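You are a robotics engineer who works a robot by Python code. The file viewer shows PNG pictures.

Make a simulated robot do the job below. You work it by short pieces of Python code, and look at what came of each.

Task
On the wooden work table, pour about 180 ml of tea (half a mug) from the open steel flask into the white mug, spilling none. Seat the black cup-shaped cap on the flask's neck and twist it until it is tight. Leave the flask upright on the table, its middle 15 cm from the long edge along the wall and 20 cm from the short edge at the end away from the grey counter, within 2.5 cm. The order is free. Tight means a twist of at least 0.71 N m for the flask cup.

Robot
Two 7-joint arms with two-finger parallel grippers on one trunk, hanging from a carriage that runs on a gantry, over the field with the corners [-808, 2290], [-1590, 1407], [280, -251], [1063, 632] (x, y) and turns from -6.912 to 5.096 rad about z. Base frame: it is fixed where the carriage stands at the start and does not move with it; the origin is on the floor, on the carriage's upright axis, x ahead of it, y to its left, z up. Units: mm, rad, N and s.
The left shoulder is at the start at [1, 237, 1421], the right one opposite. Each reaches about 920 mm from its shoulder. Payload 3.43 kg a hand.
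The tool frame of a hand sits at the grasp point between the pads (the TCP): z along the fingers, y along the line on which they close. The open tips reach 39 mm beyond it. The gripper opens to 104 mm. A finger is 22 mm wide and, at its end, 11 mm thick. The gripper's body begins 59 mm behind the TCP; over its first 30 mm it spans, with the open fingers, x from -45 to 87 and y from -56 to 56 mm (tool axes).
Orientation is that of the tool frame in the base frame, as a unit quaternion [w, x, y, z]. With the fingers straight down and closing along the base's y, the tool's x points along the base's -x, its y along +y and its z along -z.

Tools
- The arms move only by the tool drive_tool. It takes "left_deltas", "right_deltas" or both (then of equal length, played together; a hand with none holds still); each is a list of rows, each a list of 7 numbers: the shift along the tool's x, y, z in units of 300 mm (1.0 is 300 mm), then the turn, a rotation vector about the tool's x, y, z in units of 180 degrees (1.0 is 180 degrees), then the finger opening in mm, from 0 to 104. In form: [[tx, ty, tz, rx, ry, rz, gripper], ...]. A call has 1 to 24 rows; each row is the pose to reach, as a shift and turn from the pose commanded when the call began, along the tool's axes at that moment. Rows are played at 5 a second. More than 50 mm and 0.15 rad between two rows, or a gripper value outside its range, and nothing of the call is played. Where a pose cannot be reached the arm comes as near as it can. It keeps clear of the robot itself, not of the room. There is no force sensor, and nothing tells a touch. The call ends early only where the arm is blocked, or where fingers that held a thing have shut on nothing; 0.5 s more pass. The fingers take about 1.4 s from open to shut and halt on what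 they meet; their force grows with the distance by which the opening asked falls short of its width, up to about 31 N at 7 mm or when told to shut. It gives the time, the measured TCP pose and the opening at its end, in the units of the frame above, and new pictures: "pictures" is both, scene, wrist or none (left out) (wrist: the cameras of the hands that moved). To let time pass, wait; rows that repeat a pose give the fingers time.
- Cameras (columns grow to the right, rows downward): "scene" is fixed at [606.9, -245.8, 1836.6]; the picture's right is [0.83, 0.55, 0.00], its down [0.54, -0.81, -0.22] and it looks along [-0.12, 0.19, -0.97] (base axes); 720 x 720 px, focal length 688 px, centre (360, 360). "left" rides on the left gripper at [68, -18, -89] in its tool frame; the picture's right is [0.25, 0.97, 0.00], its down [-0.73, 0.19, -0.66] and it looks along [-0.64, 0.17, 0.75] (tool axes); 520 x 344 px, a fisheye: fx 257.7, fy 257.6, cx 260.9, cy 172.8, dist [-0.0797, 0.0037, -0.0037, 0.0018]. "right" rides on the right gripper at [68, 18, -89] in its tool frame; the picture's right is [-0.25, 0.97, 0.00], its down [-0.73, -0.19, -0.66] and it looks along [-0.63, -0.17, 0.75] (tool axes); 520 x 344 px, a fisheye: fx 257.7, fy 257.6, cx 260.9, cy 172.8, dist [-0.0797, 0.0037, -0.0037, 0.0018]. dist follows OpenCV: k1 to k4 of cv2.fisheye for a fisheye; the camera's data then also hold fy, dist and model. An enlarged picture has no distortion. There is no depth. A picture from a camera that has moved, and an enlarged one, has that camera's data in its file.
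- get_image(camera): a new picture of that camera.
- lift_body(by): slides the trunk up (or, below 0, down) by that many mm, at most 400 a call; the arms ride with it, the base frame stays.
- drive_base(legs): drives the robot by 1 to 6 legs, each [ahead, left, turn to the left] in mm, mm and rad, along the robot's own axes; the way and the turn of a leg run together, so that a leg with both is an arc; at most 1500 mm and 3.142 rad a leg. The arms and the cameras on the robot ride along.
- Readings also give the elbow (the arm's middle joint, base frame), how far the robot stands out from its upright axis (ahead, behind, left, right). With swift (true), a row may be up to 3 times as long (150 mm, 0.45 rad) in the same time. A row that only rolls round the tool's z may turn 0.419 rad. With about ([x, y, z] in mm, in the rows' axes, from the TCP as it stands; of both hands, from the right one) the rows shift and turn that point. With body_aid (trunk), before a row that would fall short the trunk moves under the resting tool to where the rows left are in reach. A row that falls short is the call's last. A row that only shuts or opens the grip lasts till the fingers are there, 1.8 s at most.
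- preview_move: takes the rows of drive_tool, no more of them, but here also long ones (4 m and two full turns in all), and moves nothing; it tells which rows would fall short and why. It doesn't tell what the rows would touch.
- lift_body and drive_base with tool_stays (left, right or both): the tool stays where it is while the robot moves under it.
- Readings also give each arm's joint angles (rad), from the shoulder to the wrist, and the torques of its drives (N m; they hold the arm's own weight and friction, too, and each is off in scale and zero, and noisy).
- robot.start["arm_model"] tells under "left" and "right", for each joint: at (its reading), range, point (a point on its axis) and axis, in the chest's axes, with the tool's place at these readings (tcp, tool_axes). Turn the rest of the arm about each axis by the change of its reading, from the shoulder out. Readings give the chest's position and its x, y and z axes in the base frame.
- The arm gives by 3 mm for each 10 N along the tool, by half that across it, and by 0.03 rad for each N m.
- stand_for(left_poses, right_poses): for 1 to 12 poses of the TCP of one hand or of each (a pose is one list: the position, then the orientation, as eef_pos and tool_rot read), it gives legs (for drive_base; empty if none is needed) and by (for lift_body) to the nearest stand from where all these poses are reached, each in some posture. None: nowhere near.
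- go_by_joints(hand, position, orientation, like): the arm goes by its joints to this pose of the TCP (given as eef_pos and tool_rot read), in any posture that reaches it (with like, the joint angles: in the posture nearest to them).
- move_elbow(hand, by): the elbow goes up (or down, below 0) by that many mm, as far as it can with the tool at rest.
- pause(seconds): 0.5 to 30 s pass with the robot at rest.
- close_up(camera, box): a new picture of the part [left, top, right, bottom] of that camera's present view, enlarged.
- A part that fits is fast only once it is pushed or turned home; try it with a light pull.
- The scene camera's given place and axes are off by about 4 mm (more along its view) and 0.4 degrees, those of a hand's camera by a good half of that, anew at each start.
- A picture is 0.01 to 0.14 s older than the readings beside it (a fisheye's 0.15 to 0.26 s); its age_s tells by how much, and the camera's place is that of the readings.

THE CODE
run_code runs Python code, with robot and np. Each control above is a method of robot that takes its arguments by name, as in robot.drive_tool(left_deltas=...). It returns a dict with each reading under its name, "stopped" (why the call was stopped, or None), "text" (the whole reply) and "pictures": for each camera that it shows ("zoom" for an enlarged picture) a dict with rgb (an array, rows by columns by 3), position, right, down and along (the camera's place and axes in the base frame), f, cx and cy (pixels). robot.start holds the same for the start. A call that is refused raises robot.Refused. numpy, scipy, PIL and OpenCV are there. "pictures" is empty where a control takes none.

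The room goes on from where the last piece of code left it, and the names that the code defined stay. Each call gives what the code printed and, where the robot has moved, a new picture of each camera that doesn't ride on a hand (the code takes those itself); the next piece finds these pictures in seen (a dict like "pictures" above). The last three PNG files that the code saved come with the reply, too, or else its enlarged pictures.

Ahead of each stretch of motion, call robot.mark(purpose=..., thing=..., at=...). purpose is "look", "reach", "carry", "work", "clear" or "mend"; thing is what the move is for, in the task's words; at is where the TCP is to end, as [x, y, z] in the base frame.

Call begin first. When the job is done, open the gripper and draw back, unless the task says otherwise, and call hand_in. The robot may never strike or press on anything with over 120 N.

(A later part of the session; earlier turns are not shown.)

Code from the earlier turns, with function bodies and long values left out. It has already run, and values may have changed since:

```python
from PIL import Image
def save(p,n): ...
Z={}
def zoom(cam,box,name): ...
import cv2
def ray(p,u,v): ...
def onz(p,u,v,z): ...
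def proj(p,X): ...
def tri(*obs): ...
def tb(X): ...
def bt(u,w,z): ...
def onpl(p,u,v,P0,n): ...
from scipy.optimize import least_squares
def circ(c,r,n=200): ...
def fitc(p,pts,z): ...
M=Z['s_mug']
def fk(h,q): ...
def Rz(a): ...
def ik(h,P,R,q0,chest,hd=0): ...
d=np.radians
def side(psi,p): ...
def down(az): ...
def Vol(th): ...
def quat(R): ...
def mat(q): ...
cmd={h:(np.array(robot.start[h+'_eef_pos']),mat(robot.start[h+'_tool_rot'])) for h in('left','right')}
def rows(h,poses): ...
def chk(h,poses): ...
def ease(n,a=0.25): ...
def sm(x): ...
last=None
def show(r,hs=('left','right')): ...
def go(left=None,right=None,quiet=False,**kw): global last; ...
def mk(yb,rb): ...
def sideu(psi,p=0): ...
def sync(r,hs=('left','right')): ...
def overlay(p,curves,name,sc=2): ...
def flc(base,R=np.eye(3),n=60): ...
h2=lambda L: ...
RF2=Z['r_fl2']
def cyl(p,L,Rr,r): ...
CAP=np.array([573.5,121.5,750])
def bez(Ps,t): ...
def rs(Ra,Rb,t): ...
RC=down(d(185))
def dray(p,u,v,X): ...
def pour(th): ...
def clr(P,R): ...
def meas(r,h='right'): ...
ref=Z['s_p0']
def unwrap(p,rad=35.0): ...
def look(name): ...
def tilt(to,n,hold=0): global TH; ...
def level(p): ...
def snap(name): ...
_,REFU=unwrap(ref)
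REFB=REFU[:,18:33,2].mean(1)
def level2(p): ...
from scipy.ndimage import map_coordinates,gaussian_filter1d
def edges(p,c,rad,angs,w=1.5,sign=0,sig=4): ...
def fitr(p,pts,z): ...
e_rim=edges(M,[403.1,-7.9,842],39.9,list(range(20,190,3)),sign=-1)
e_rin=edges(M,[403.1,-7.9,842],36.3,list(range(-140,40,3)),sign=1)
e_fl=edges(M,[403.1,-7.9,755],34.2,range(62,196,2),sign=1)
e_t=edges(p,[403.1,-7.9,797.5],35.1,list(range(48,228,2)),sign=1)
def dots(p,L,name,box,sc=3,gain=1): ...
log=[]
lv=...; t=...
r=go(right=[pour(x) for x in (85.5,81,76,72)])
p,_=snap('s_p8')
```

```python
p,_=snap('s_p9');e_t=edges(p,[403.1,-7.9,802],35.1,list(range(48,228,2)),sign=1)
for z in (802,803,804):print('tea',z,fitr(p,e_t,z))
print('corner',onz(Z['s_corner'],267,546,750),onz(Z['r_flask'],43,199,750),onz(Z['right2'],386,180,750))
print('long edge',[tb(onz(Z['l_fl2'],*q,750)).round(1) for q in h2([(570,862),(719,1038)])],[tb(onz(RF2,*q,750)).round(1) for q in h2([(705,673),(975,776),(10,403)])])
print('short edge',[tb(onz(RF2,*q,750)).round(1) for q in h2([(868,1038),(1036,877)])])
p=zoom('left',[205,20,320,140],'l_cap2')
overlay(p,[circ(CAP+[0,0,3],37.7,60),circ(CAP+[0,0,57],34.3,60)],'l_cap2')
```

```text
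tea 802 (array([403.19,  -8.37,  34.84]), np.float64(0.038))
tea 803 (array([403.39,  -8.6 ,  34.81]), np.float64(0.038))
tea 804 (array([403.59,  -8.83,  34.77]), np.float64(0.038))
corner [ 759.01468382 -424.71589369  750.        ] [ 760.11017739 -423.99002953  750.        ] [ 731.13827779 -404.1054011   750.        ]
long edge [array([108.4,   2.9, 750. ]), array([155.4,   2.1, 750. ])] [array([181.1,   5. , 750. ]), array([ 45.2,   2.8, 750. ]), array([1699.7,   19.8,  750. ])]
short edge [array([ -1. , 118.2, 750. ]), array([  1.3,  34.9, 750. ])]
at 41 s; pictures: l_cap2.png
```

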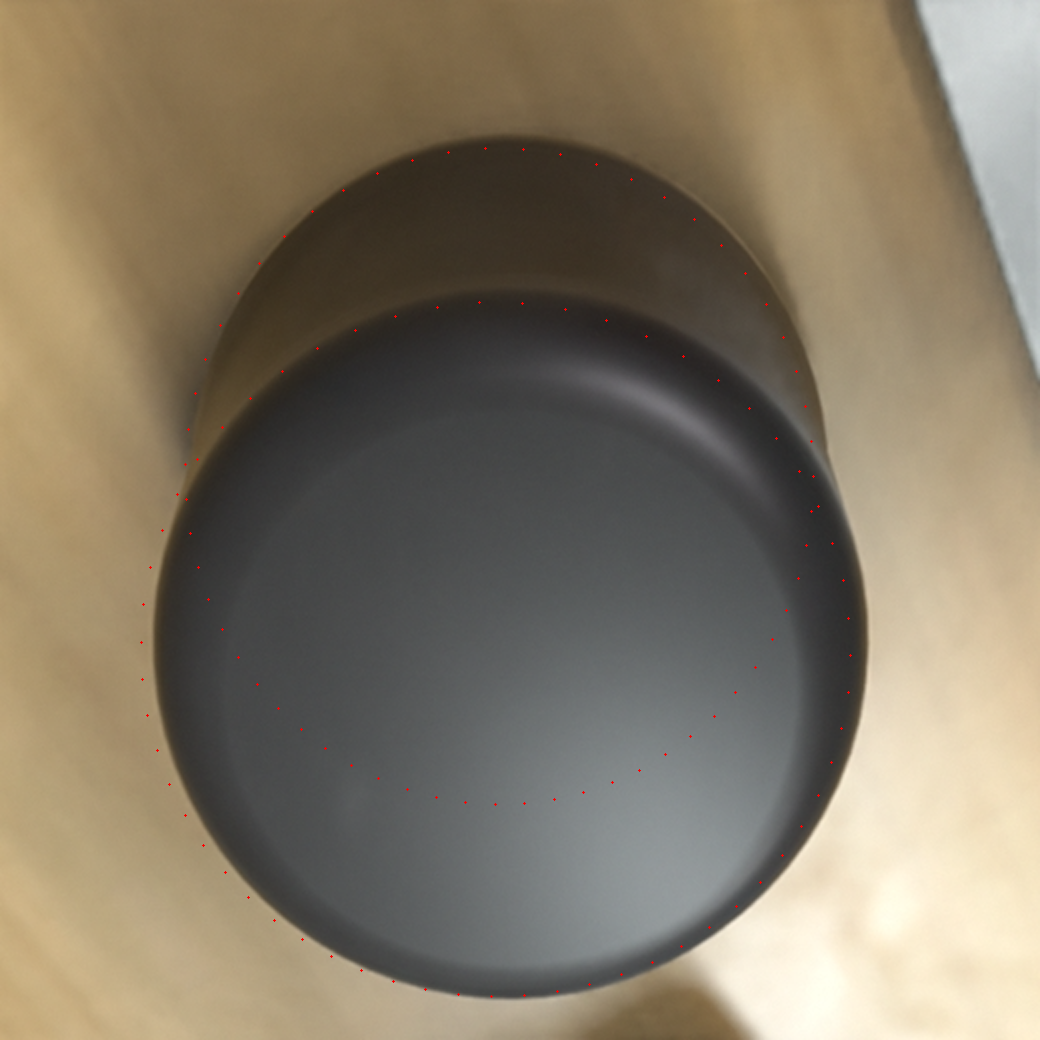

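```python
p=Z['l_cap2']
ct=h2([(153,640),(185,790),(260,900),(380,974),(510,999),(650,972),(770,890),(840,780),(868,640),(845,515)])
cb=h2([(196,420),(240,293),(345,186),(500,133),(640,165),(745,250),(810,365)])
for z in (805,807,809): print(z,fitr(p,ct,z))
for z in (751,753,756): print(z,fitr(p,cb,z))
pa=zoom('left',[140,70,200,130],'l_tipa');pb=zoom('left',[315,110,375,170],'l_tipb')
```

```text
805 (array([573.85, 123.19,  35.01]), np.float64(0.09))
807 (array([573.06, 122.92,  34.59]), np.float64(0.089))
809 (array([572.27, 122.65,  34.18]), np.float64(0.088))
751 (array([572.8 , 122.54,  38.2 ]), np.float64(0.025))
753 (array([572.21, 122.33,  37.86]), np.float64(0.025))
756 (array([571.33, 122.03,  37.34]), np.float64(0.026))
at 41 s; pictures: l_tipa.png, l_tipb.png
```

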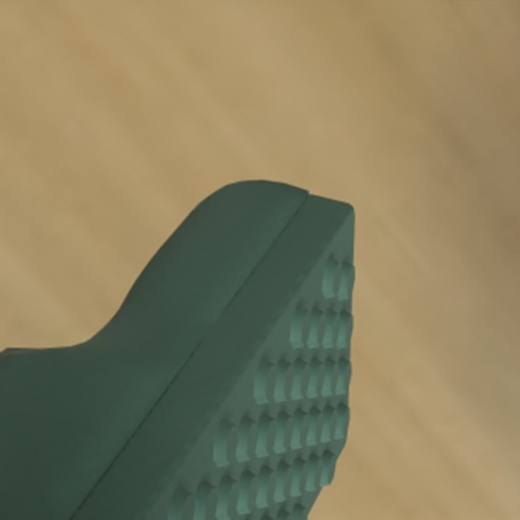

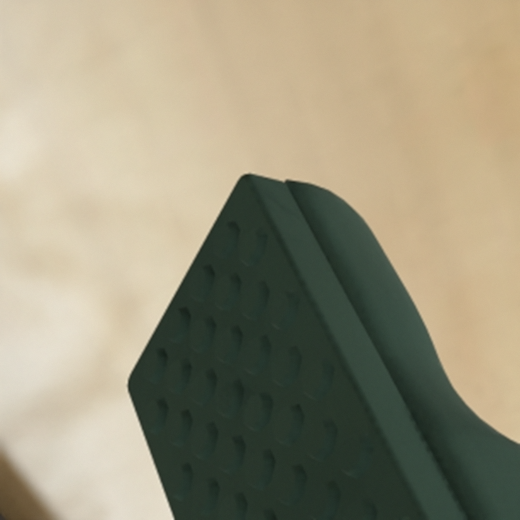

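```python
Pt,Rt=meas(last,'left');show(last)
for zz in (35,37):
  print([ (Rt.T@(onpl(pp,*uv,Pt+zz*Rt[:,2],Rt[:,2])-Pt)).round(1) for pp,uv in[(pa,(355,205)),(pb,(246,172)),(pb,(127,385))]])
CAP=np.array([572.7,122.6,750]);TG=bt(201.5,153,750)
RP=sideu(d(20));PP=np.array([*TG[:2],864.])-RP@[0,0,1]
Ps=cmd['right'][0];path=[];lp=[]
Pl,Rl=cmd['left'];GC=np.array([*CAP[:2],797.])+[0,0.6,0]
for s_ in ease(24,0.3):
    th=72*np.clip((0.85-s_)/0.85,0,1)**1.4
    path.append((bez([Ps,Ps+[20,-20,60],PP+[0,0,75],PP],s_),sideu(d(45-25*sm(s_/0.9)))@Rz(-d(th)),0))
    lp.append((Pl+(GC-Pl)*s_,RC,96))
print(TG,chk('right',path))
for P,R,_ in path: print(P.round(),*clr(P,R*0.999999)[:5])
print(robot.preview_move(right_deltas=rows('right',path),left_deltas=rows('left',lp))['text'])
```

```text
t 39.0 stopped None chest [277.0, -245.7, 1427.3]
  left [573.4, 120.5, 884.5] err [-0.1 -1.  -0.5] [-0.004  0.004 -0.007] gap 96.0 
     q [0.422, -0.538, 0.483, 1.66, 2.499, 1.965, 2.161] tq [0.46, 6.6, 13.17, 9.58, 0.06, 0.1, -0.04]
  right [509.9, -113.3, 850.6] err [-0.2 -0.8  1. ] [-0.003 -0.002  0.001] gap 74.6 
     q [-1.213, -0.534, 0.698, 0.654, 0.323, 0.983, 1.204] tq [-0.59, 8.13, 12.1, 9.8, -0.74, 1.55, 0.02]
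[array([ 10.4, -45. ,  35. ]), array([10.7, 49.8, 35. ]), array([-10.2,  49.8,  35. ])]
[array([  9.4, -45.5,  37. ]), array([ 9.8, 50.8, 37. ]), array([-11.5,  50.8,  37. ])]
[ 779.87211668 -172.88080695  750.        ] [23.712  0.113]
[ 510. -113.  850.] 71.5 mug 15.0 table 27.0
[ 511. -113.  853.] 70.0 mug 20.0 table 27.0
[ 513. -115.  856.] 67.6 mug 28.0 table 27.0
[ 517. -117.  861.] 64.3 mug 36.0 table 26.0
[ 523. -119.  867.] 60.1 mug 48.0 table 26.0
[ 533. -123.  874.] 55.0 mug 65.0 table 27.0
[ 546. -127.  882.] 49.2 mug 88.0 table 27.0
[ 564. -131.  889.] 43.0 mug 114.0 table 29.0
[ 585. -136.  896.] 37.0 mug 141.0 table 31.0
[ 606. -141.  901.] 31.3 mug 167.0 table 33.0
[ 629. -146.  905.] 25.9 mug 193.0 table 35.0
[ 652. -150.  907.] 20.8 mug 217.0 table 37.0
[ 675. -155.  909.] 16.0 mug 239.0 table 38.0
[ 697. -159.  908.] 11.6 mug 259.0 table 38.0
[ 718. -163.  906.] 7.7 mug 278.0 table 38.0
[ 736. -166.  903.] 4.2 mug 294.0 table 36.0
[ 752. -169.  897.] 1.5 mug 308.0 table 32.0
[ 764. -171.  891.] 0.1 mug 318.0 table 26.0
[ 771. -172.  884.] 0.1 mug 326.0 table 19.0
[ 776. -173.  878.] 0.1 mug 330.0 table 13.0
[ 778. -173.  872.] 0.1 mug 332.0 table 7.0
[ 779. -173.  868.] 0.1 mug 333.0 table 3.0
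[ 779. -173.  865.] 0.1 mug 333.0 table 0.0
[ 779. -173.  864.] 0.1 mug 333.0 table -0.0
every row is in reach
at 41 s; pictures: scene
```

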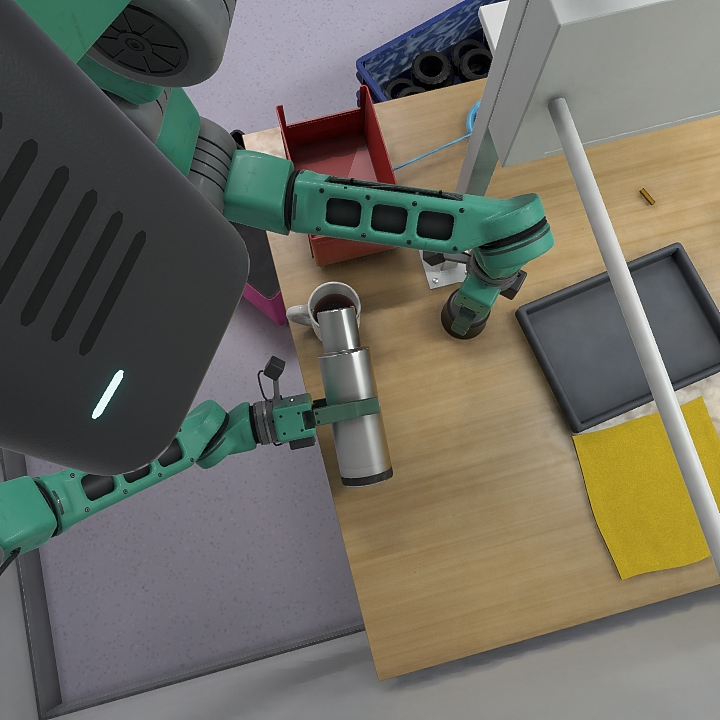

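```python
GC=np.array([572.9,120.9,797.]);lp=[(Pl+(GC-Pl)*s_,RC,96) for s_ in ease(24,0.3)]
robot.mark(purpose='carry',thing='steel flask to its place on the table (left hand reaches for the black cap)',at=[float(x) for x in PP])
r=go(left=lp,right=path,pictures='wrist')
save(r['pictures']['right'],'right6.png');Z['left6']=r['pictures']['left']
overlay(Z['left6'],[circ(CAP+[0,0,3],37.7,60),circ(CAP+[0,0,57],34.5,60)],'left6')
```

```text
t 45.9 stopped None chest [277.9, -244.7, 1425.7]
  left [571.6, 122.1, 796.8] err [-1.3  1.2 -0.2] [-0.004  0.004 -0.007] gap 96.0 
     q [0.422, -0.414, 0.326, 1.484, 2.635, 1.679, 2.295] tq [0.54, 6.57, 12.42, 9.33, 0.05, 0.13, -0.04]
  right [778.2, -173.1, 864.8] err [-0.7  0.1  0.8] [-0.001 -0.004 -0.001] gap 74.6 
     q [-0.668, 0.084, 0.367, 0.415, 0.232, 0.894, 2.553] tq [0.11, 15.88, 14.32, 10.08, -0.48, 1.52, -0.04]
at 46 s; pictures: scene, right6.png, left6.png
```

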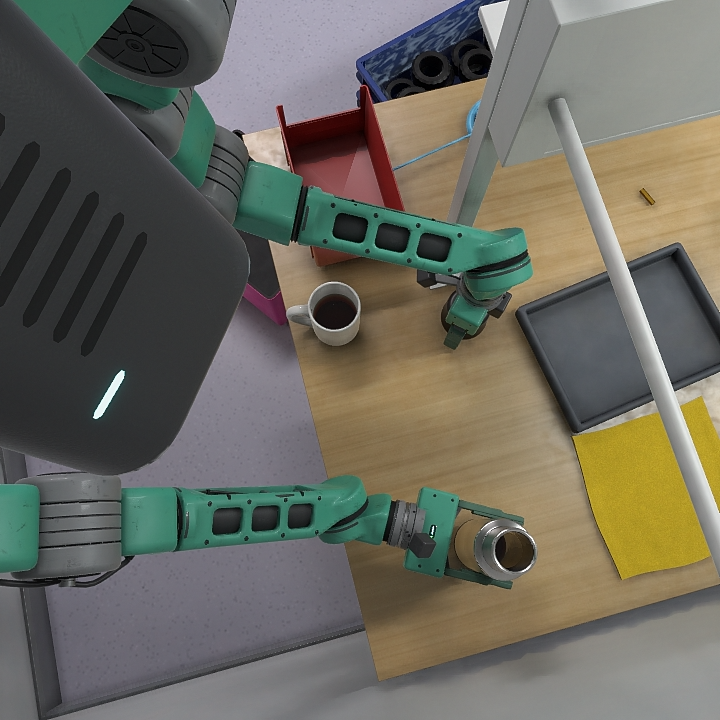

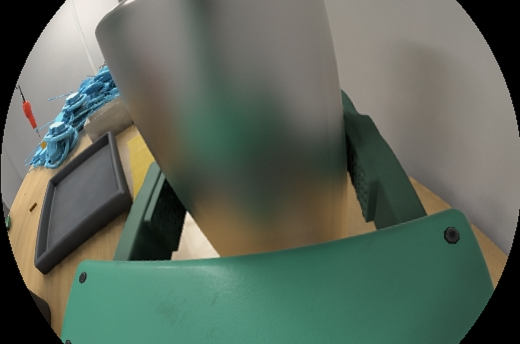

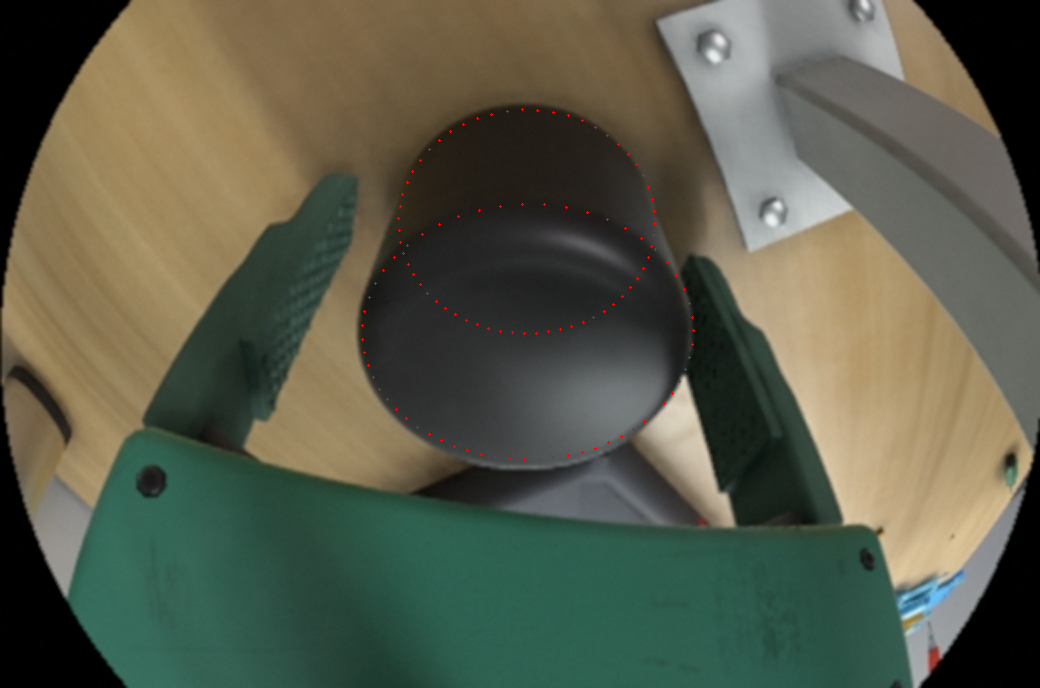

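```python
GC2=GC+[0.8,-1.9,0];PP2=PP+[0,0,-2.2]
robot.mark(purpose='reach',thing='black cap',at=[float(x) for x in GC2])
r=go(left=[(GC2,RC,86),(GC2,RC,0)],right=[(PP2,RP,0)]*2,pictures='wrist')
Z['left7']=r['pictures']['left'];r_cap=r
p=zoom('left',[160,35,370,250],'l_cap3');p=zoom('scene',[440,490,560,610],'s_fl2')
```

```text
t 47.3 stopped None chest [278.2, -244.7, 1425.7]
  left [573.5, 118.6, 795.5] err [-0.2 -0.4 -1.5] [-0.004  0.006 -0.001] gap 73.6 
     q [0.415, -0.412, 0.326, 1.484, 2.634, 1.681, 2.309] tq [0.45, 7.31, 12.74, 9.41, 0.04, 0.12, -0.06]
  right [779.3, -172.2, 863.9] err [0.4 1.  2.1] [ 0.002 -0.01  -0.002] gap 74.6 
     q [-0.668, 0.098, 0.354, 0.408, 0.227, 0.902, 2.555] tq [0.33, 12.62, 10.21, 6.13, -0.13, 0.73, 0.03]
at 47 s; pictures: scene, l_cap3.png, s_fl2.png
```

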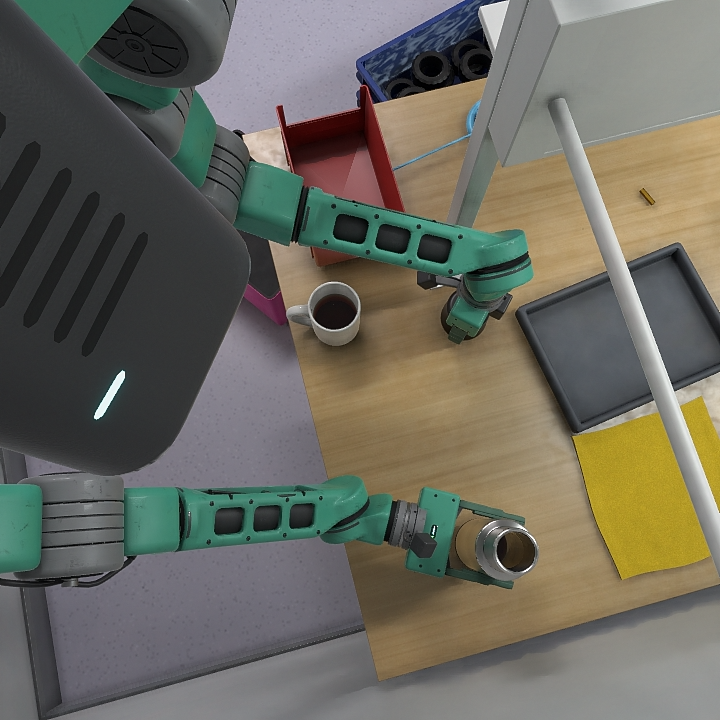

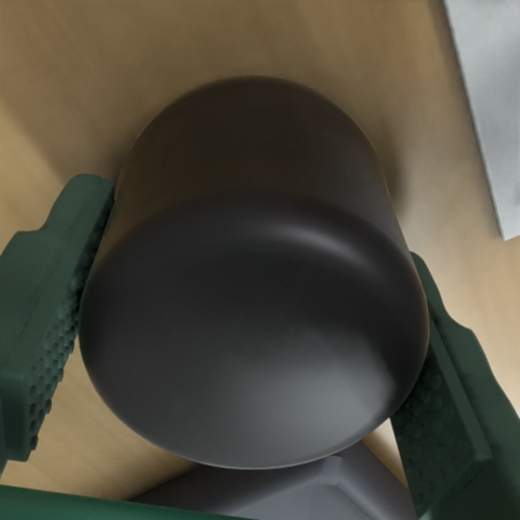

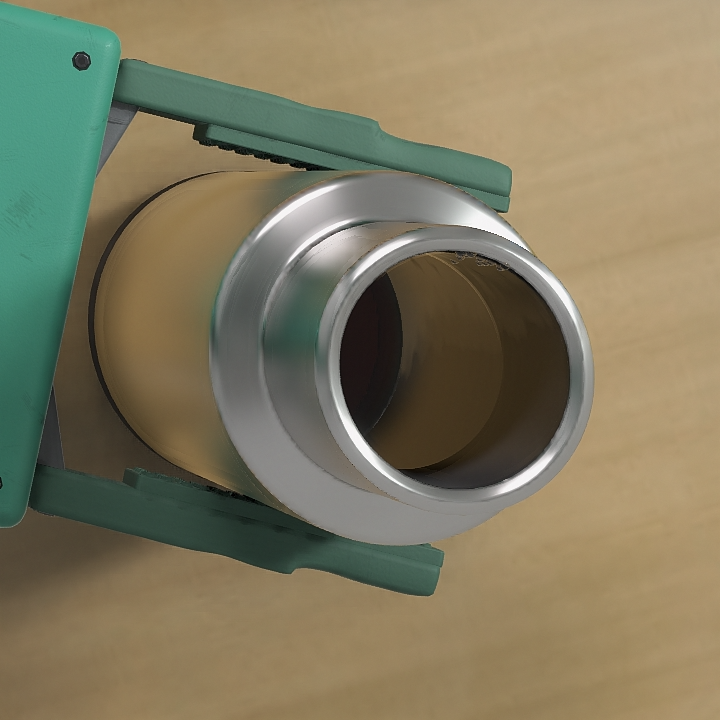

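```python
p=Z['s_fl2']
li=[(340,372),(372,283),(455,251),(535,287),(570,372),(538,453),(455,488),(372,452)]
c1=fitr(p,li,1003);c2=fitr(p,[(88,325),(104,250),(150,196),(210,173),(105,392),(150,450)],753);print(c1,c2,tb([*c2[0][:2],750]))
NK=np.array([c1[0][0]+2.3,c1[0][1]+3.0,1003.]);print(NK)
Pt,Rt=meas(r_cap,'left');p=Z['l_cap3']
cb=[(120,172),(150,121),(200,86),(255,75),(310,89),(360,129),(385,180)]
ct=[(79,330),(97,390),(160,448),(255,469),(340,451),(405,400),(430,330)]
for z in (751,753,756): c=fitr(p,cb,z);print(z,c,(Rt.T@([*c[0][:2],z]-Pt)).round(1))
for z in (805,807,809): c=fitr(p,ct,z);print(z,c,(Rt.T@([*c[0][:2],z]-Pt)).round(1))
Pl=cmd['left'][0];H2=NK+[0,0,45.5+22];RS=down(d(210))
lp=[(bez([Pl,Pl+[0,0,70],bt(180,440,930),bt(195,330,1120),H2+[0,0,25],H2],t),down(d(185+25*sm((t-.2)/.7))),0) for t in ease(20)]
print(chk('left',lp));print(np.array([tb(P) for P,_,_ in lp]).round().T)
chest=np.array(r['chest position']);q=np.array(r['left_joint angles'])
for P,R,_ in lp+[(H2-[0,0,75],RS,0)]: q,e,pts=ik('left',P,R,q,chest)
print(q.round(2),e)
print(robot.preview_move(left_deltas=rows('left',lp+[(H2-[0,0,75],RS,0)]))['text'])
```

```text
(array([ 779.85, -177.31,   22.35]), np.float64(0.083)) (array([ 779.99, -177.91,   37.79]), np.float64(0.041)) [197.83101009 149.55300544 750.        ]
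[ 782.15 -174.31 1003.  ]
751 (array([573.22, 120.81,  38.82]), np.float64(0.051)) [-0.2  2.4 44.5]
753 (array([572.25, 120.45,  38.24]), np.float64(0.05)) [ 0.8  2.1 42.5]
756 (array([570.8 , 119.91,  37.38]), np.float64(0.049)) [ 2.3  1.7 39.5]
805 (array([578.56, 123.21,  37.32]), np.float64(0.025)) [-5.4  4.1 -9.5]
807 (array([578.01, 123.  ,  35.44]), np.float64(0.043)) [ -4.8   4.  -11.5]
809 (array([575.07, 121.9 ,  35.49]), np.float64(0.025)) [ -1.8   3.1 -13.5]
[44.145  0.062]
[[ 281.  281.  278.  272.  262.  249.  236.  225.  215.  208.  203.  200.  199.  200.  200.  201.  202.  202.  202.  202.]
 [ 501.  501.  499.  495.  485.  469.  449.  424.  395.  363.  328.  291.  255.  220.  190.  168.  156.  152.  150.  150.]
 [ 799.  806.  818.  835.  858.  886.  915.  946.  976. 1006. 1032. 1054. 1070. 1080. 1083. 1082. 1078. 1074. 1071. 1070.]]
[-0.31  0.52 -0.23  1.57  2.21  2.44  3.  ] 11.930999646787795
left hand would fall short: row 21 (row 21: joint 7 at its end (1 is at the shoulder); short by 23.0 mm and 0.0 rad; another posture of the arm reaches the last pose; with body_aid the robot looks for a place from which the rows are in reach)
at 47 s; pictures: scene
```

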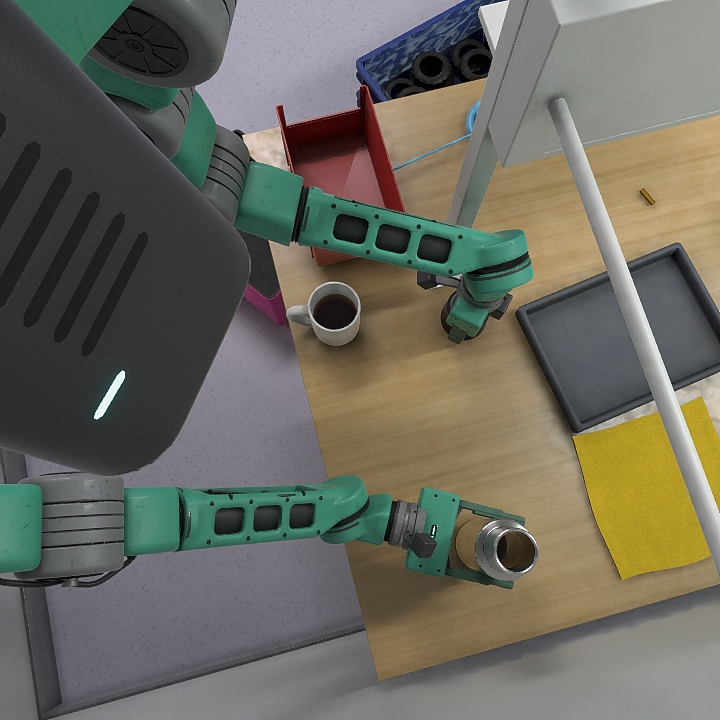

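```python
AZ=198.;RS=down(d(AZ))
lp=[(P,down(d(185+13*sm((t-.2)/.7))),0) for (P,_,_),t in zip(lp,ease(20))]
tx=robot.preview_move(left_deltas=rows('left',lp+[(H2-[0,0,78],RS,0)]))['text'];print(tx)
if 'every row' in tx:
    robot.mark(purpose='carry',thing="black cap onto the flask's neck",at=[float(x) for x in H2-[0,0,72]])
    r=go(left=lp,pictures='wrist');show(r,['right']);r_hov=r
    Z['left8']=r['pictures']['left'];save(Z['left8'],'left8.png')
    p=zoom('left',[160,35,370,250],'l_cap4')
    p=zoom('left',[205,0,325,100],'l_neck');overlay(p,flc(NK-[0,0,253],n=90),'l_neck')
```

```text
every row is in reach
t 51.5 stopped None chest [278.2, -244.6, 1425.7]
  left [782.7, -172.3, 1070.5] err [0.6 2.  0. ] [-0.     0.002  0.001] gap 73.6 
     q [-0.311, 0.194, 0.55, 1.227, 2.089, 2.59, 2.714] tq [0.79, 18.77, 18.11, 9.74, 0.16, 0.02, -0.01]
t 51.5 stopped None chest [278.2, -244.6, 1425.7]
  right [779.2, -172.2, 863.9] err [0.3 1.  2.1] [ 0.001 -0.007 -0.005] gap 74.6 
     q [-0.668, 0.098, 0.356, 0.408, 0.229, 0.902, 2.555] tq [0.63, 10.97, 9.91, 5.99, -0.22, 0.42, 0.03]
at 52 s; pictures: scene, left8.png, l_cap4.png, l_neck.png
```

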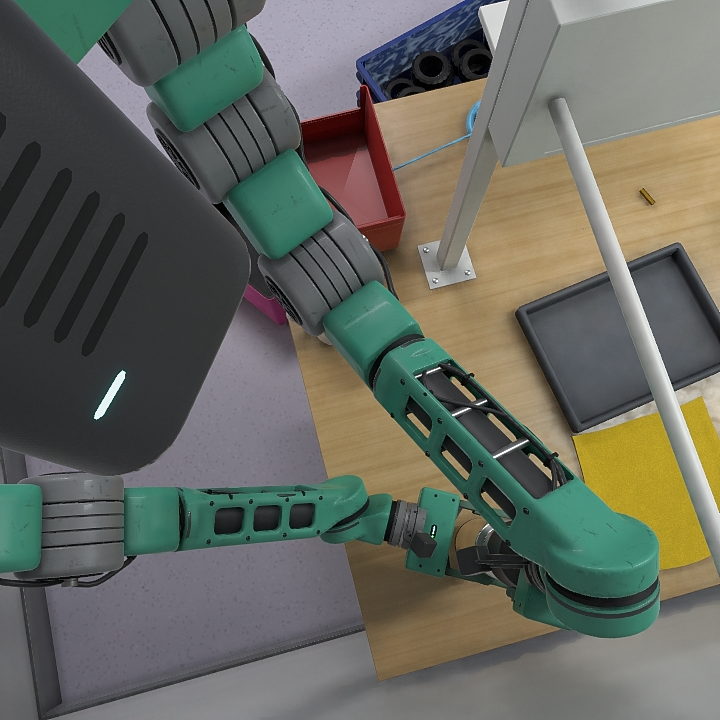

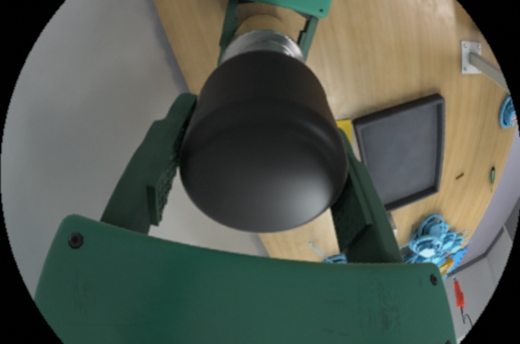

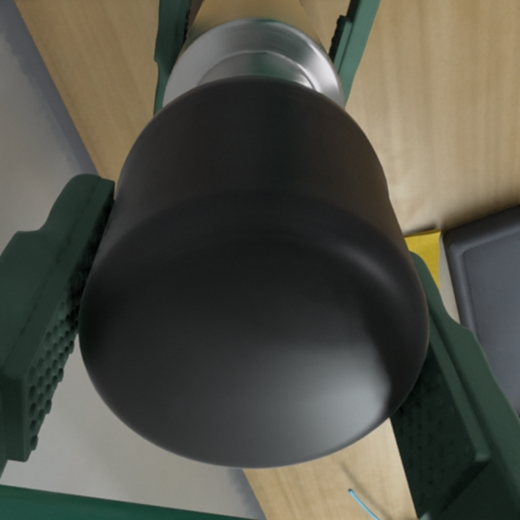

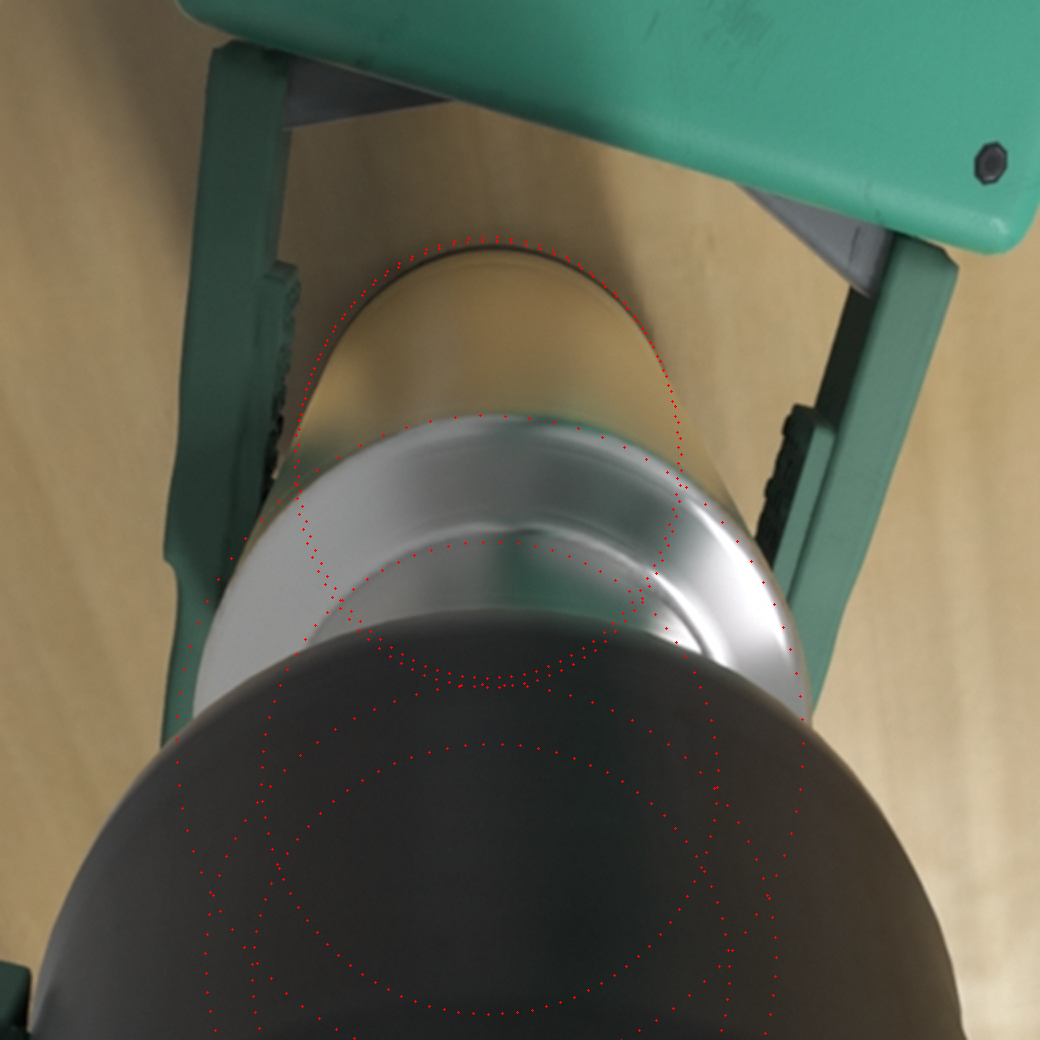

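```python
p=Z['l_neck']
sh=h2([(194,705),(222,600),(290,500),(390,433),(500,414),(610,432),(710,490),(775,575),(810,700)])
for z in (939,941,943): print('shoulder',z,fitr(p,sh,z))
cb=h2([(33,1020),(75,875),(160,750),(300,652),(500,610),(700,650),(830,745),(920,875),(962,1020)])
Pt,Rt=meas(r_hov,'left')
for dz in (44.5,42.5,39.5): print('cap',dz,fitr(p,cb,Pt[2]-dz))
print(Pt,cmd['left'][0])
```

```text
shoulder 939 (array([ 781.25, -172.93,   37.86]), np.float64(0.034))
shoulder 941 (array([ 780.72, -173.41,   37.4 ]), np.float64(0.048))
shoulder 943 (array([ 780.2 , -173.76,   37.06]), np.float64(0.049))
cap 44.5 (array([ 782.41, -173.53,   38.89]), np.float64(0.136))
cap 42.5 (array([ 781.47, -174.49,   37.97]), np.float64(0.087))
cap 39.5 (array([ 779.85, -174.98,   37.16]), np.float64(0.056))
[ 782.7 -172.3 1070.5] [ 782.15 -174.31 1070.5 ]
at 52 s; pictures: none, as the robot has not moved
```

```python
XY=np.array([782.2,-172.8]);Pl=cmd['left'][0];Pn=np.array([*XY,1002.])
lp=[(np.array([*(Pl[:2]+(XY-Pl[:2])*min(1,t*4)),Pl[2]+(Pn[2]-Pl[2])*t]),RS,0) for t in ease(10)]
r=go(left=lp,pictures='wrist');show(r,['right'])
p=zoom('left',[160,35,370,250],'l_cap5');p=zoom('right',[70,0,190,70],'r_seat')
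```

```text
t 54.0 stopped None chest [278.2, -244.6, 1425.7]
  left [781.2, -173.7, 1001.9] err [-1.  -0.9 -0.1] [-0.002  0.002 -0.001] gap 73.6 
     q [-0.311, 0.213, 0.379, 1.243, 2.29, 2.318, 2.915] tq [-0.02, 18.7, 17.61, 10.11, 0.1, 0.14, -0.01]
t 54.0 stopped None chest [278.2, -244.6, 1425.7]
  right [779.1, -172.2, 863.8] err [0.2 1.  2. ] [ 0.003 -0.008 -0.004] gap 74.6 
     q [-0.668, 0.098, 0.354, 0.408, 0.227, 0.902, 2.555] tq [0.15, 11.65, 9.56, 5.7, 0.07, 0.2, -0.02]
at 54 s; pictures: scene, l_cap5.png, r_seat.png
```

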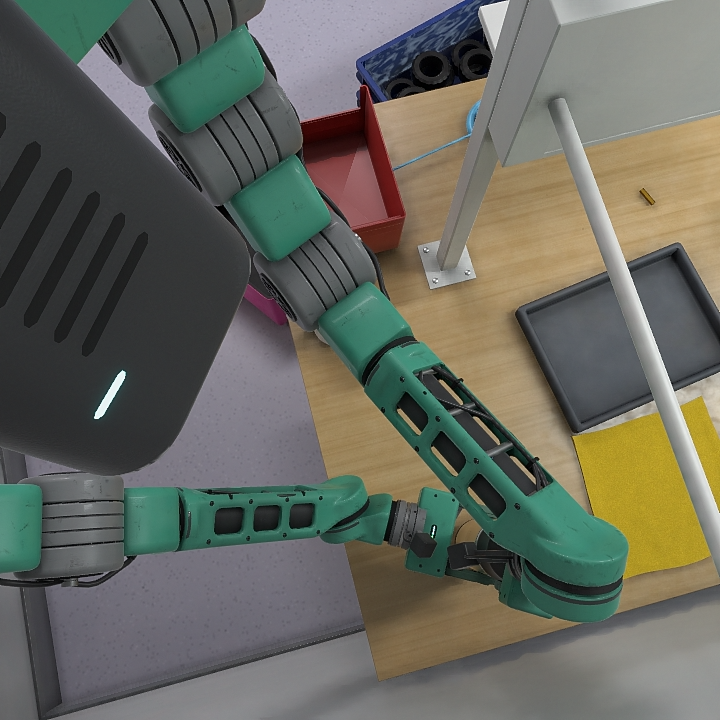

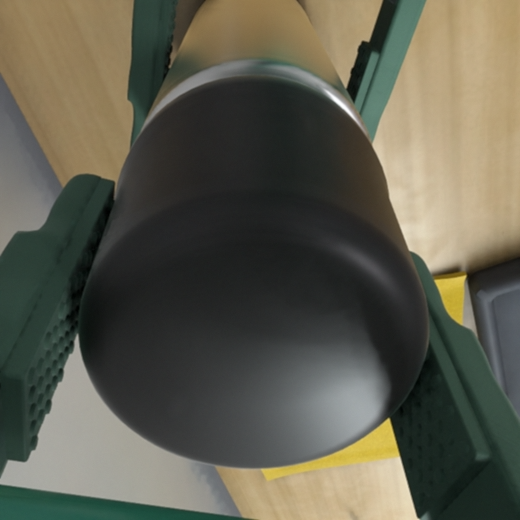

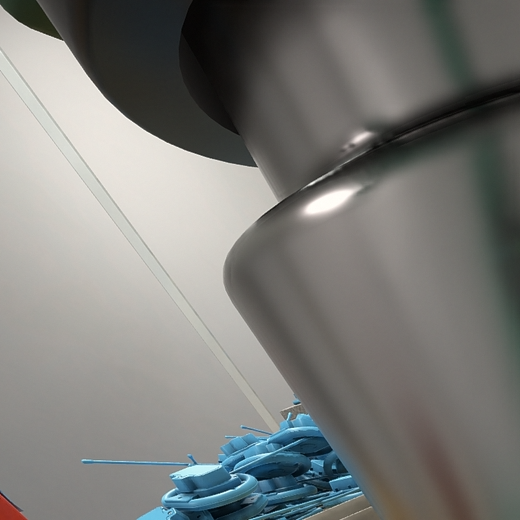

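```python
XY=np.array([782.8,-171.8])
def capp(z,az,gp=0): return (np.array([*XY,z]),down(d(az)),gp)
r=go(left=[capp(z,AZ) for z in (1000,998,996)]);show(r,['right'])
p=zoom('right',[90,0,340,60],'r_seat2');print(p['f'],p['cx'],p['cy']);p=zoom('right',[70,0,190,70],'r_seat')
```

```text
t 54.7 stopped None chest [278.3, -244.5, 1425.8]
  left [782.2, -171.2, 998.8] err [-0.6  0.6  2.8] [-0.005  0.003 -0.003] gap 73.6 
     q [-0.305, 0.218, 0.372, 1.236, 2.3, 2.309, 2.918] tq [0.75, 17.51, 15.24, 7.86, -0.06, -0.45, 0.0]
t 54.7 stopped None chest [278.3, -244.5, 1425.8]
  right [779.3, -172.1, 863.8] err [0.4 1.1 2. ] [ 0.002 -0.004 -0.001] gap 74.6 
     q [-0.668, 0.098, 0.354, 0.408, 0.227, 0.901, 2.557] tq [0.04, 11.99, 9.25, 6.0, -0.24, 0.45, 0.04]
330.8 385.2 534.8
at 55 s; pictures: scene, r_seat2.png, r_seat.png
```

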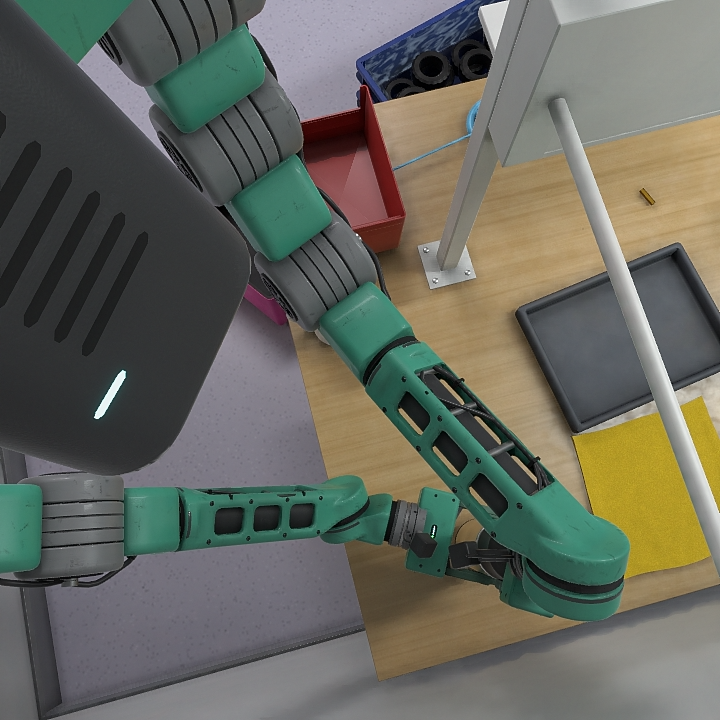

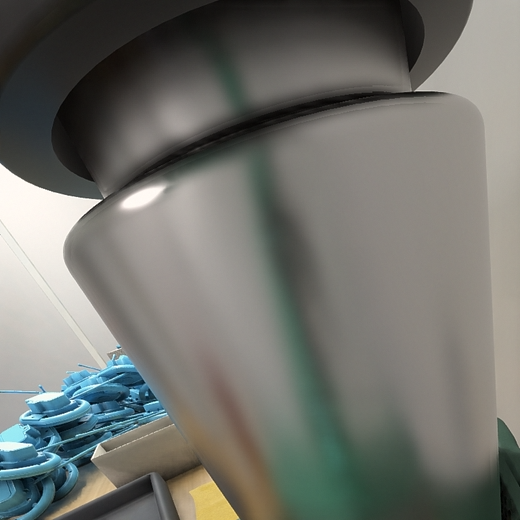

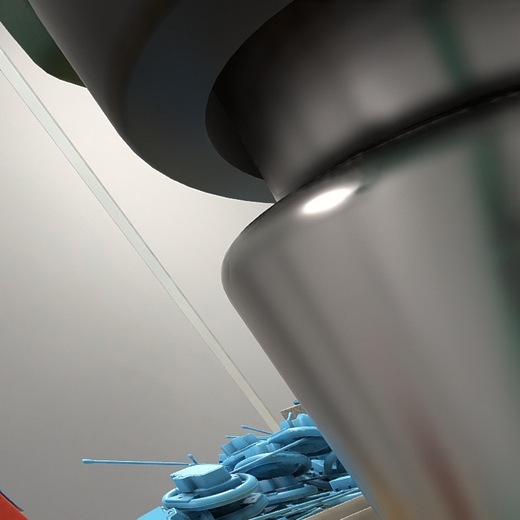

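```python
robot.mark(purpose='work',thing='twist the black cap tight',at=[float(XY[0]),float(XY[1]),994.])
ZC=996.
def twist(deg,n,dz):
    global AZ,ZC
    ts=ease(n,0.15) if n>5 else np.arange(1,n+1)/n
    try: r=go(left=[capp(ZC-dz*t,AZ-deg*t) for t in ts])
    except robot.Refused as e:
        print(e);dz=0;r=go(left=[capp(ZC,AZ-deg*t) for t in ts])
    AZ-=deg;ZC-=dz;show(r,['right']);return r
r=twist(200,16,1.3)
p=zoom('right',[90,0,340,60],'r_seat2');p=zoom('right',[70,0,190,70],'r_seat');p=zoom('left',[160,35,370,250],'l_cap5')
```

```text
t 58.4 stopped None chest [278.5, -244.5, 1428.5]
  left [781.8, -171.8, 997.7] err [-1.  0.  3.] [-0.002  0.018  0.005] gap 73.6 
     q [-0.307, 0.079, 0.719, 0.953, 2.363, 2.213, -0.503] tq [1.56, 17.66, 16.53, 8.65, -0.2, -1.35, -0.1]
t 58.4 stopped None chest [278.5, -244.5, 1428.5]
  right [781.1, -170.7, 864.3] err [2.2 2.5 2.5] [ 0.009 -0.009 -0.004] gap 74.6 
     q [-0.667, 0.129, 0.304, 0.428, 0.225, 0.906, 2.562] tq [-1.68, 9.63, 8.8, 5.99, -0.5, 0.4, -0.14]
at 58 s; pictures: scene, r_seat2.png, r_seat.png, l_cap5.png
```

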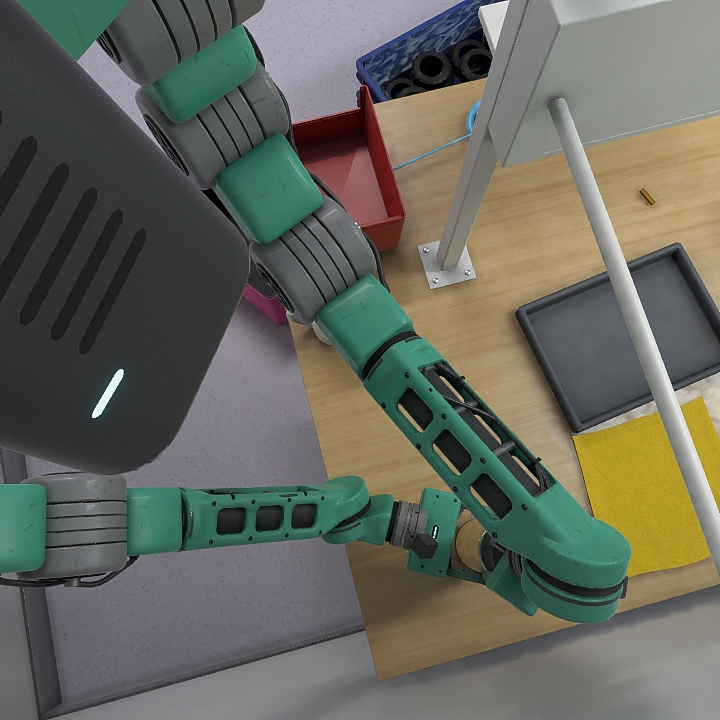

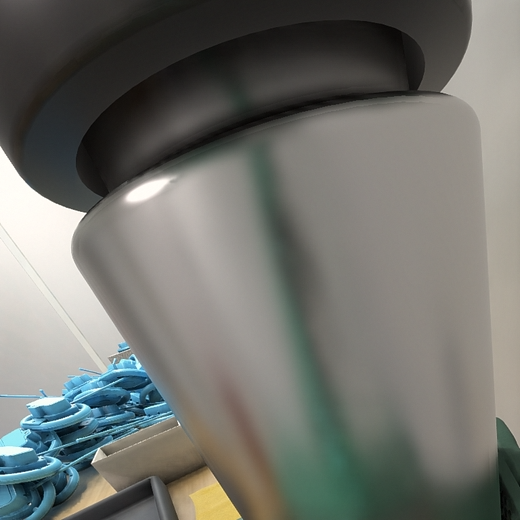

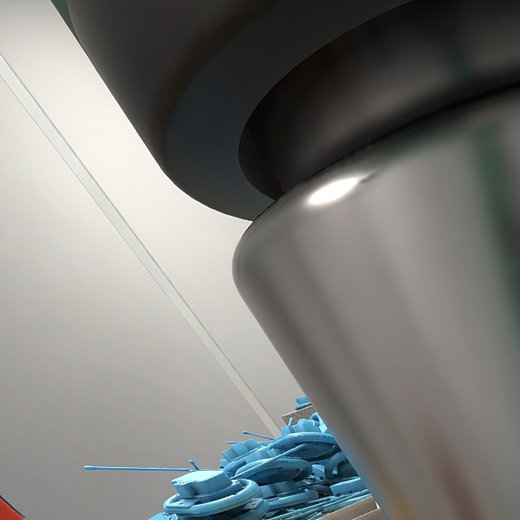

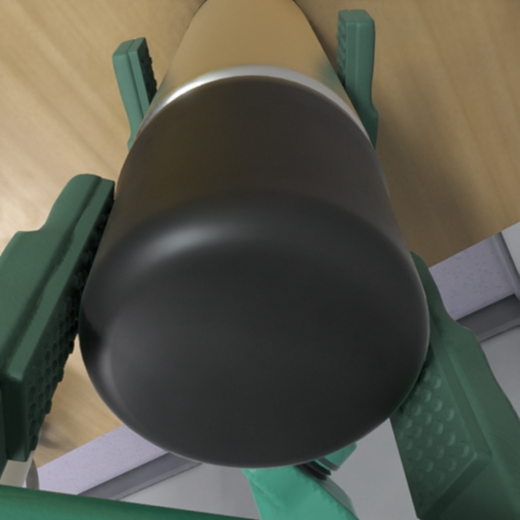

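```python
XY=XY+[-1.0,-0.8]
r=twist(65,6,0.3)
for k in range(3):
    if abs(r['left_joint torques'][6])>0.3 or r['stopped'] or r['left_joint angles'][6]<-2.55: break
    r=twist(24,3,0.1)
print(AZ)
p=zoom('right',[90,0,340,60],'r_seat2');p=zoom('right',[70,0,190,70],'r_seat');p=zoom('left',[160,35,370,250],'l_cap5')
```

```text
t 60.0 stopped None chest [278.8, -245.0, 1428.1]
  left [781.0, -170.6, 996.7] err [-0.8  2.   2.3] [0.002 0.011 0.007] gap 73.6 
     q [-0.307, 0.021, 0.862, 0.834, 2.402, 2.145, -1.593] tq [-0.18, 17.4, 17.81, 8.64, 0.4, -0.54, -0.08]
t 60.0 stopped None chest [278.8, -245.0, 1428.1]
  right [781.5, -172.7, 863.3] err [2.6 0.5 1.5] [ 0.013 -0.008 -0.002] gap 74.6 
     q [-0.663, 0.124, 0.288, 0.454, 0.22, 0.895, 2.573] tq [-1.1, 10.71, 9.62, 6.03, -0.5, 0.1, -0.17]
t 60.9 stopped None chest [278.7, -245.0, 1428.1]
  left [781.1, -170.7, 996.3] err [-0.7  1.9  2. ] [0.001 0.007 0.008] gap 73.6 
     q [-0.307, 0.005, 0.902, 0.799, 2.414, 2.122, -2.0] tq [-0.6, 17.77, 17.61, 8.85, 0.63, -0.17, -0.12]
t 60.9 stopped None chest [278.7, -245.0, 1428.1]
  right [781.0, -172.9, 863.2] err [2.1 0.3 1.4] [ 0.01  -0.005  0.001] gap 74.6 
     q [-0.663, 0.119, 0.293, 0.457, 0.223, 0.89, 2.569] tq [-1.72, 10.41, 8.84, 5.9, -0.54, 0.22, -0.12]
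t 61.9 stopped None chest [278.7, -245.0, 1428.1]
  left [782.2, -171.2, 995.7] err [0.4 1.4 1.5] [-0.     0.004 -0.   ] gap 73.6 
     q [-0.309, -0.005, 0.941, 0.759, 2.424, 2.101, -2.414] tq [-0.36, 17.58, 17.87, 8.58, 0.39, -0.06, -0.12]
t 61.9 stopped None chest [278.7, -245.0, 1428.1]
  right [779.6, -172.9, 863.8] err [0.7 0.3 2. ] [ 0.01  -0.007  0.001] gap 74.6 
     q [-0.665, 0.119, 0.291, 0.457, 0.223, 0.894, 2.567] tq [-0.45, 11.41, 8.94, 5.81, -0.37, 0.29, -0.19]
t 63.0 stopped None chest [278.8, -245.0, 1428.1]
  left [782.2, -171.7, 995.4] err [0.4 0.9 1.3] [0.001 0.003 0.008] gap 73.6 
     q [-0.309, -0.019, 0.979, 0.723, 2.438, 2.079, -2.81] tq [-0.99, 17.36, 17.77, 8.94, 0.6, -0.04, -0.38]
t 63.0 stopped None chest [278.8, -245.0, 1428.1]
  right [779.2, -172.7, 863.6] err [0.3 0.5 1.8] [ 0.004 -0.006 -0.005] gap 74.6 
     q [-0.668, 0.12, 0.291, 0.454, 0.236, 0.899, 2.552] tq [0.21, 12.31, 8.63, 5.1, -0.18, 0.22, -0.03]
-139.0
at 63 s; pictures: scene, r_seat2.png, r_seat.png, l_cap5.png
```

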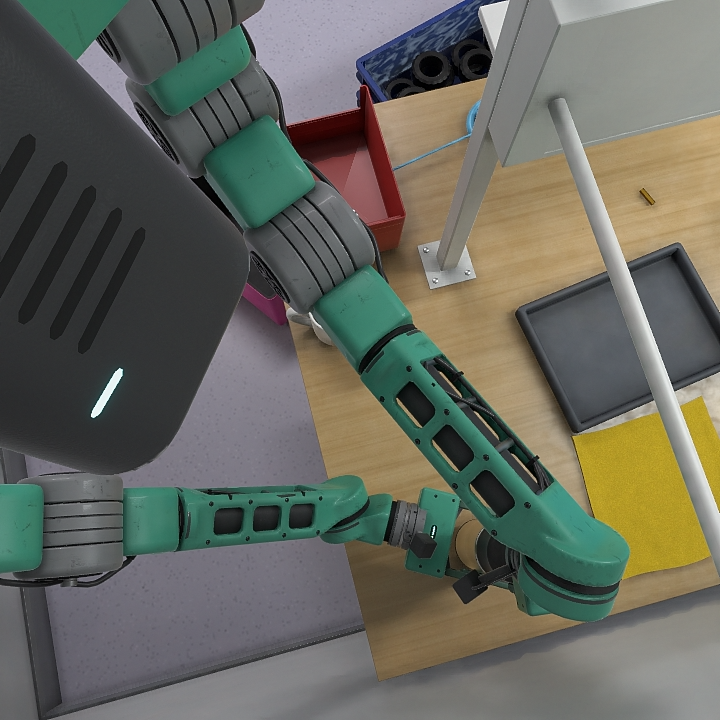

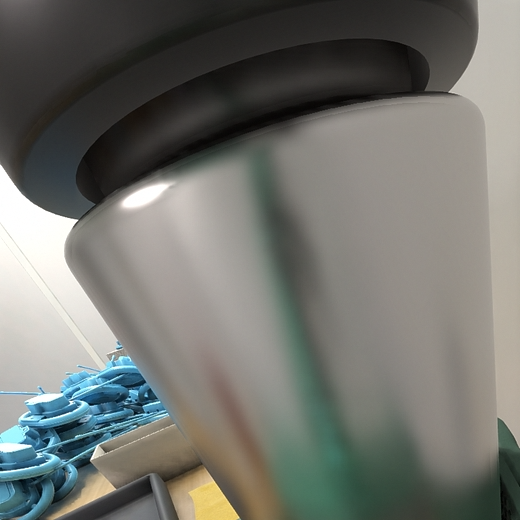

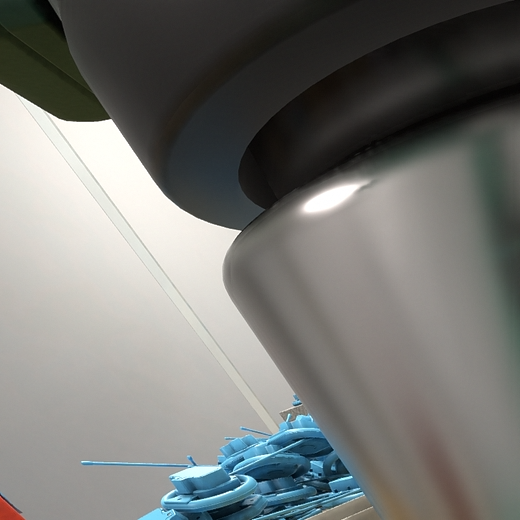

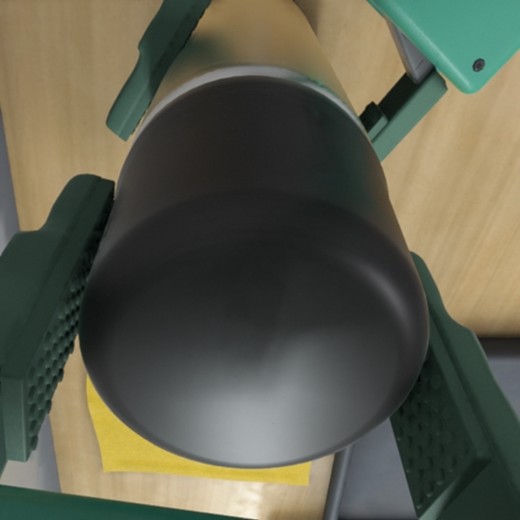

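```python
r=twist(9,2,0.0)
```

```text
t 63.8 stopped None chest [279.0, -245.3, 1428.1]
  left [782.5, -172.8, 996.0] err [ 0.7 -0.2  1.9] [-0.004  0.001  0.013] gap 73.6 
     q [-0.309, -0.028, 0.995, 0.712, 2.445, 2.068, -2.955] tq [-0.21, 16.88, 18.1, 8.67, 0.23, -0.11, -0.68]
t 63.8 stopped None chest [279.0, -245.3, 1428.1]
  right [780.1, -173.3, 863.4] err [ 1.2 -0.1  1.6] [ 0.001 -0.008 -0.016] gap 74.6 
     q [-0.672, 0.124, 0.291, 0.449, 0.253, 0.902, 2.536] tq [-0.23, 10.92, 9.64, 6.02, -0.5, 0.05, -0.04]
at 64 s; pictures: scene
```

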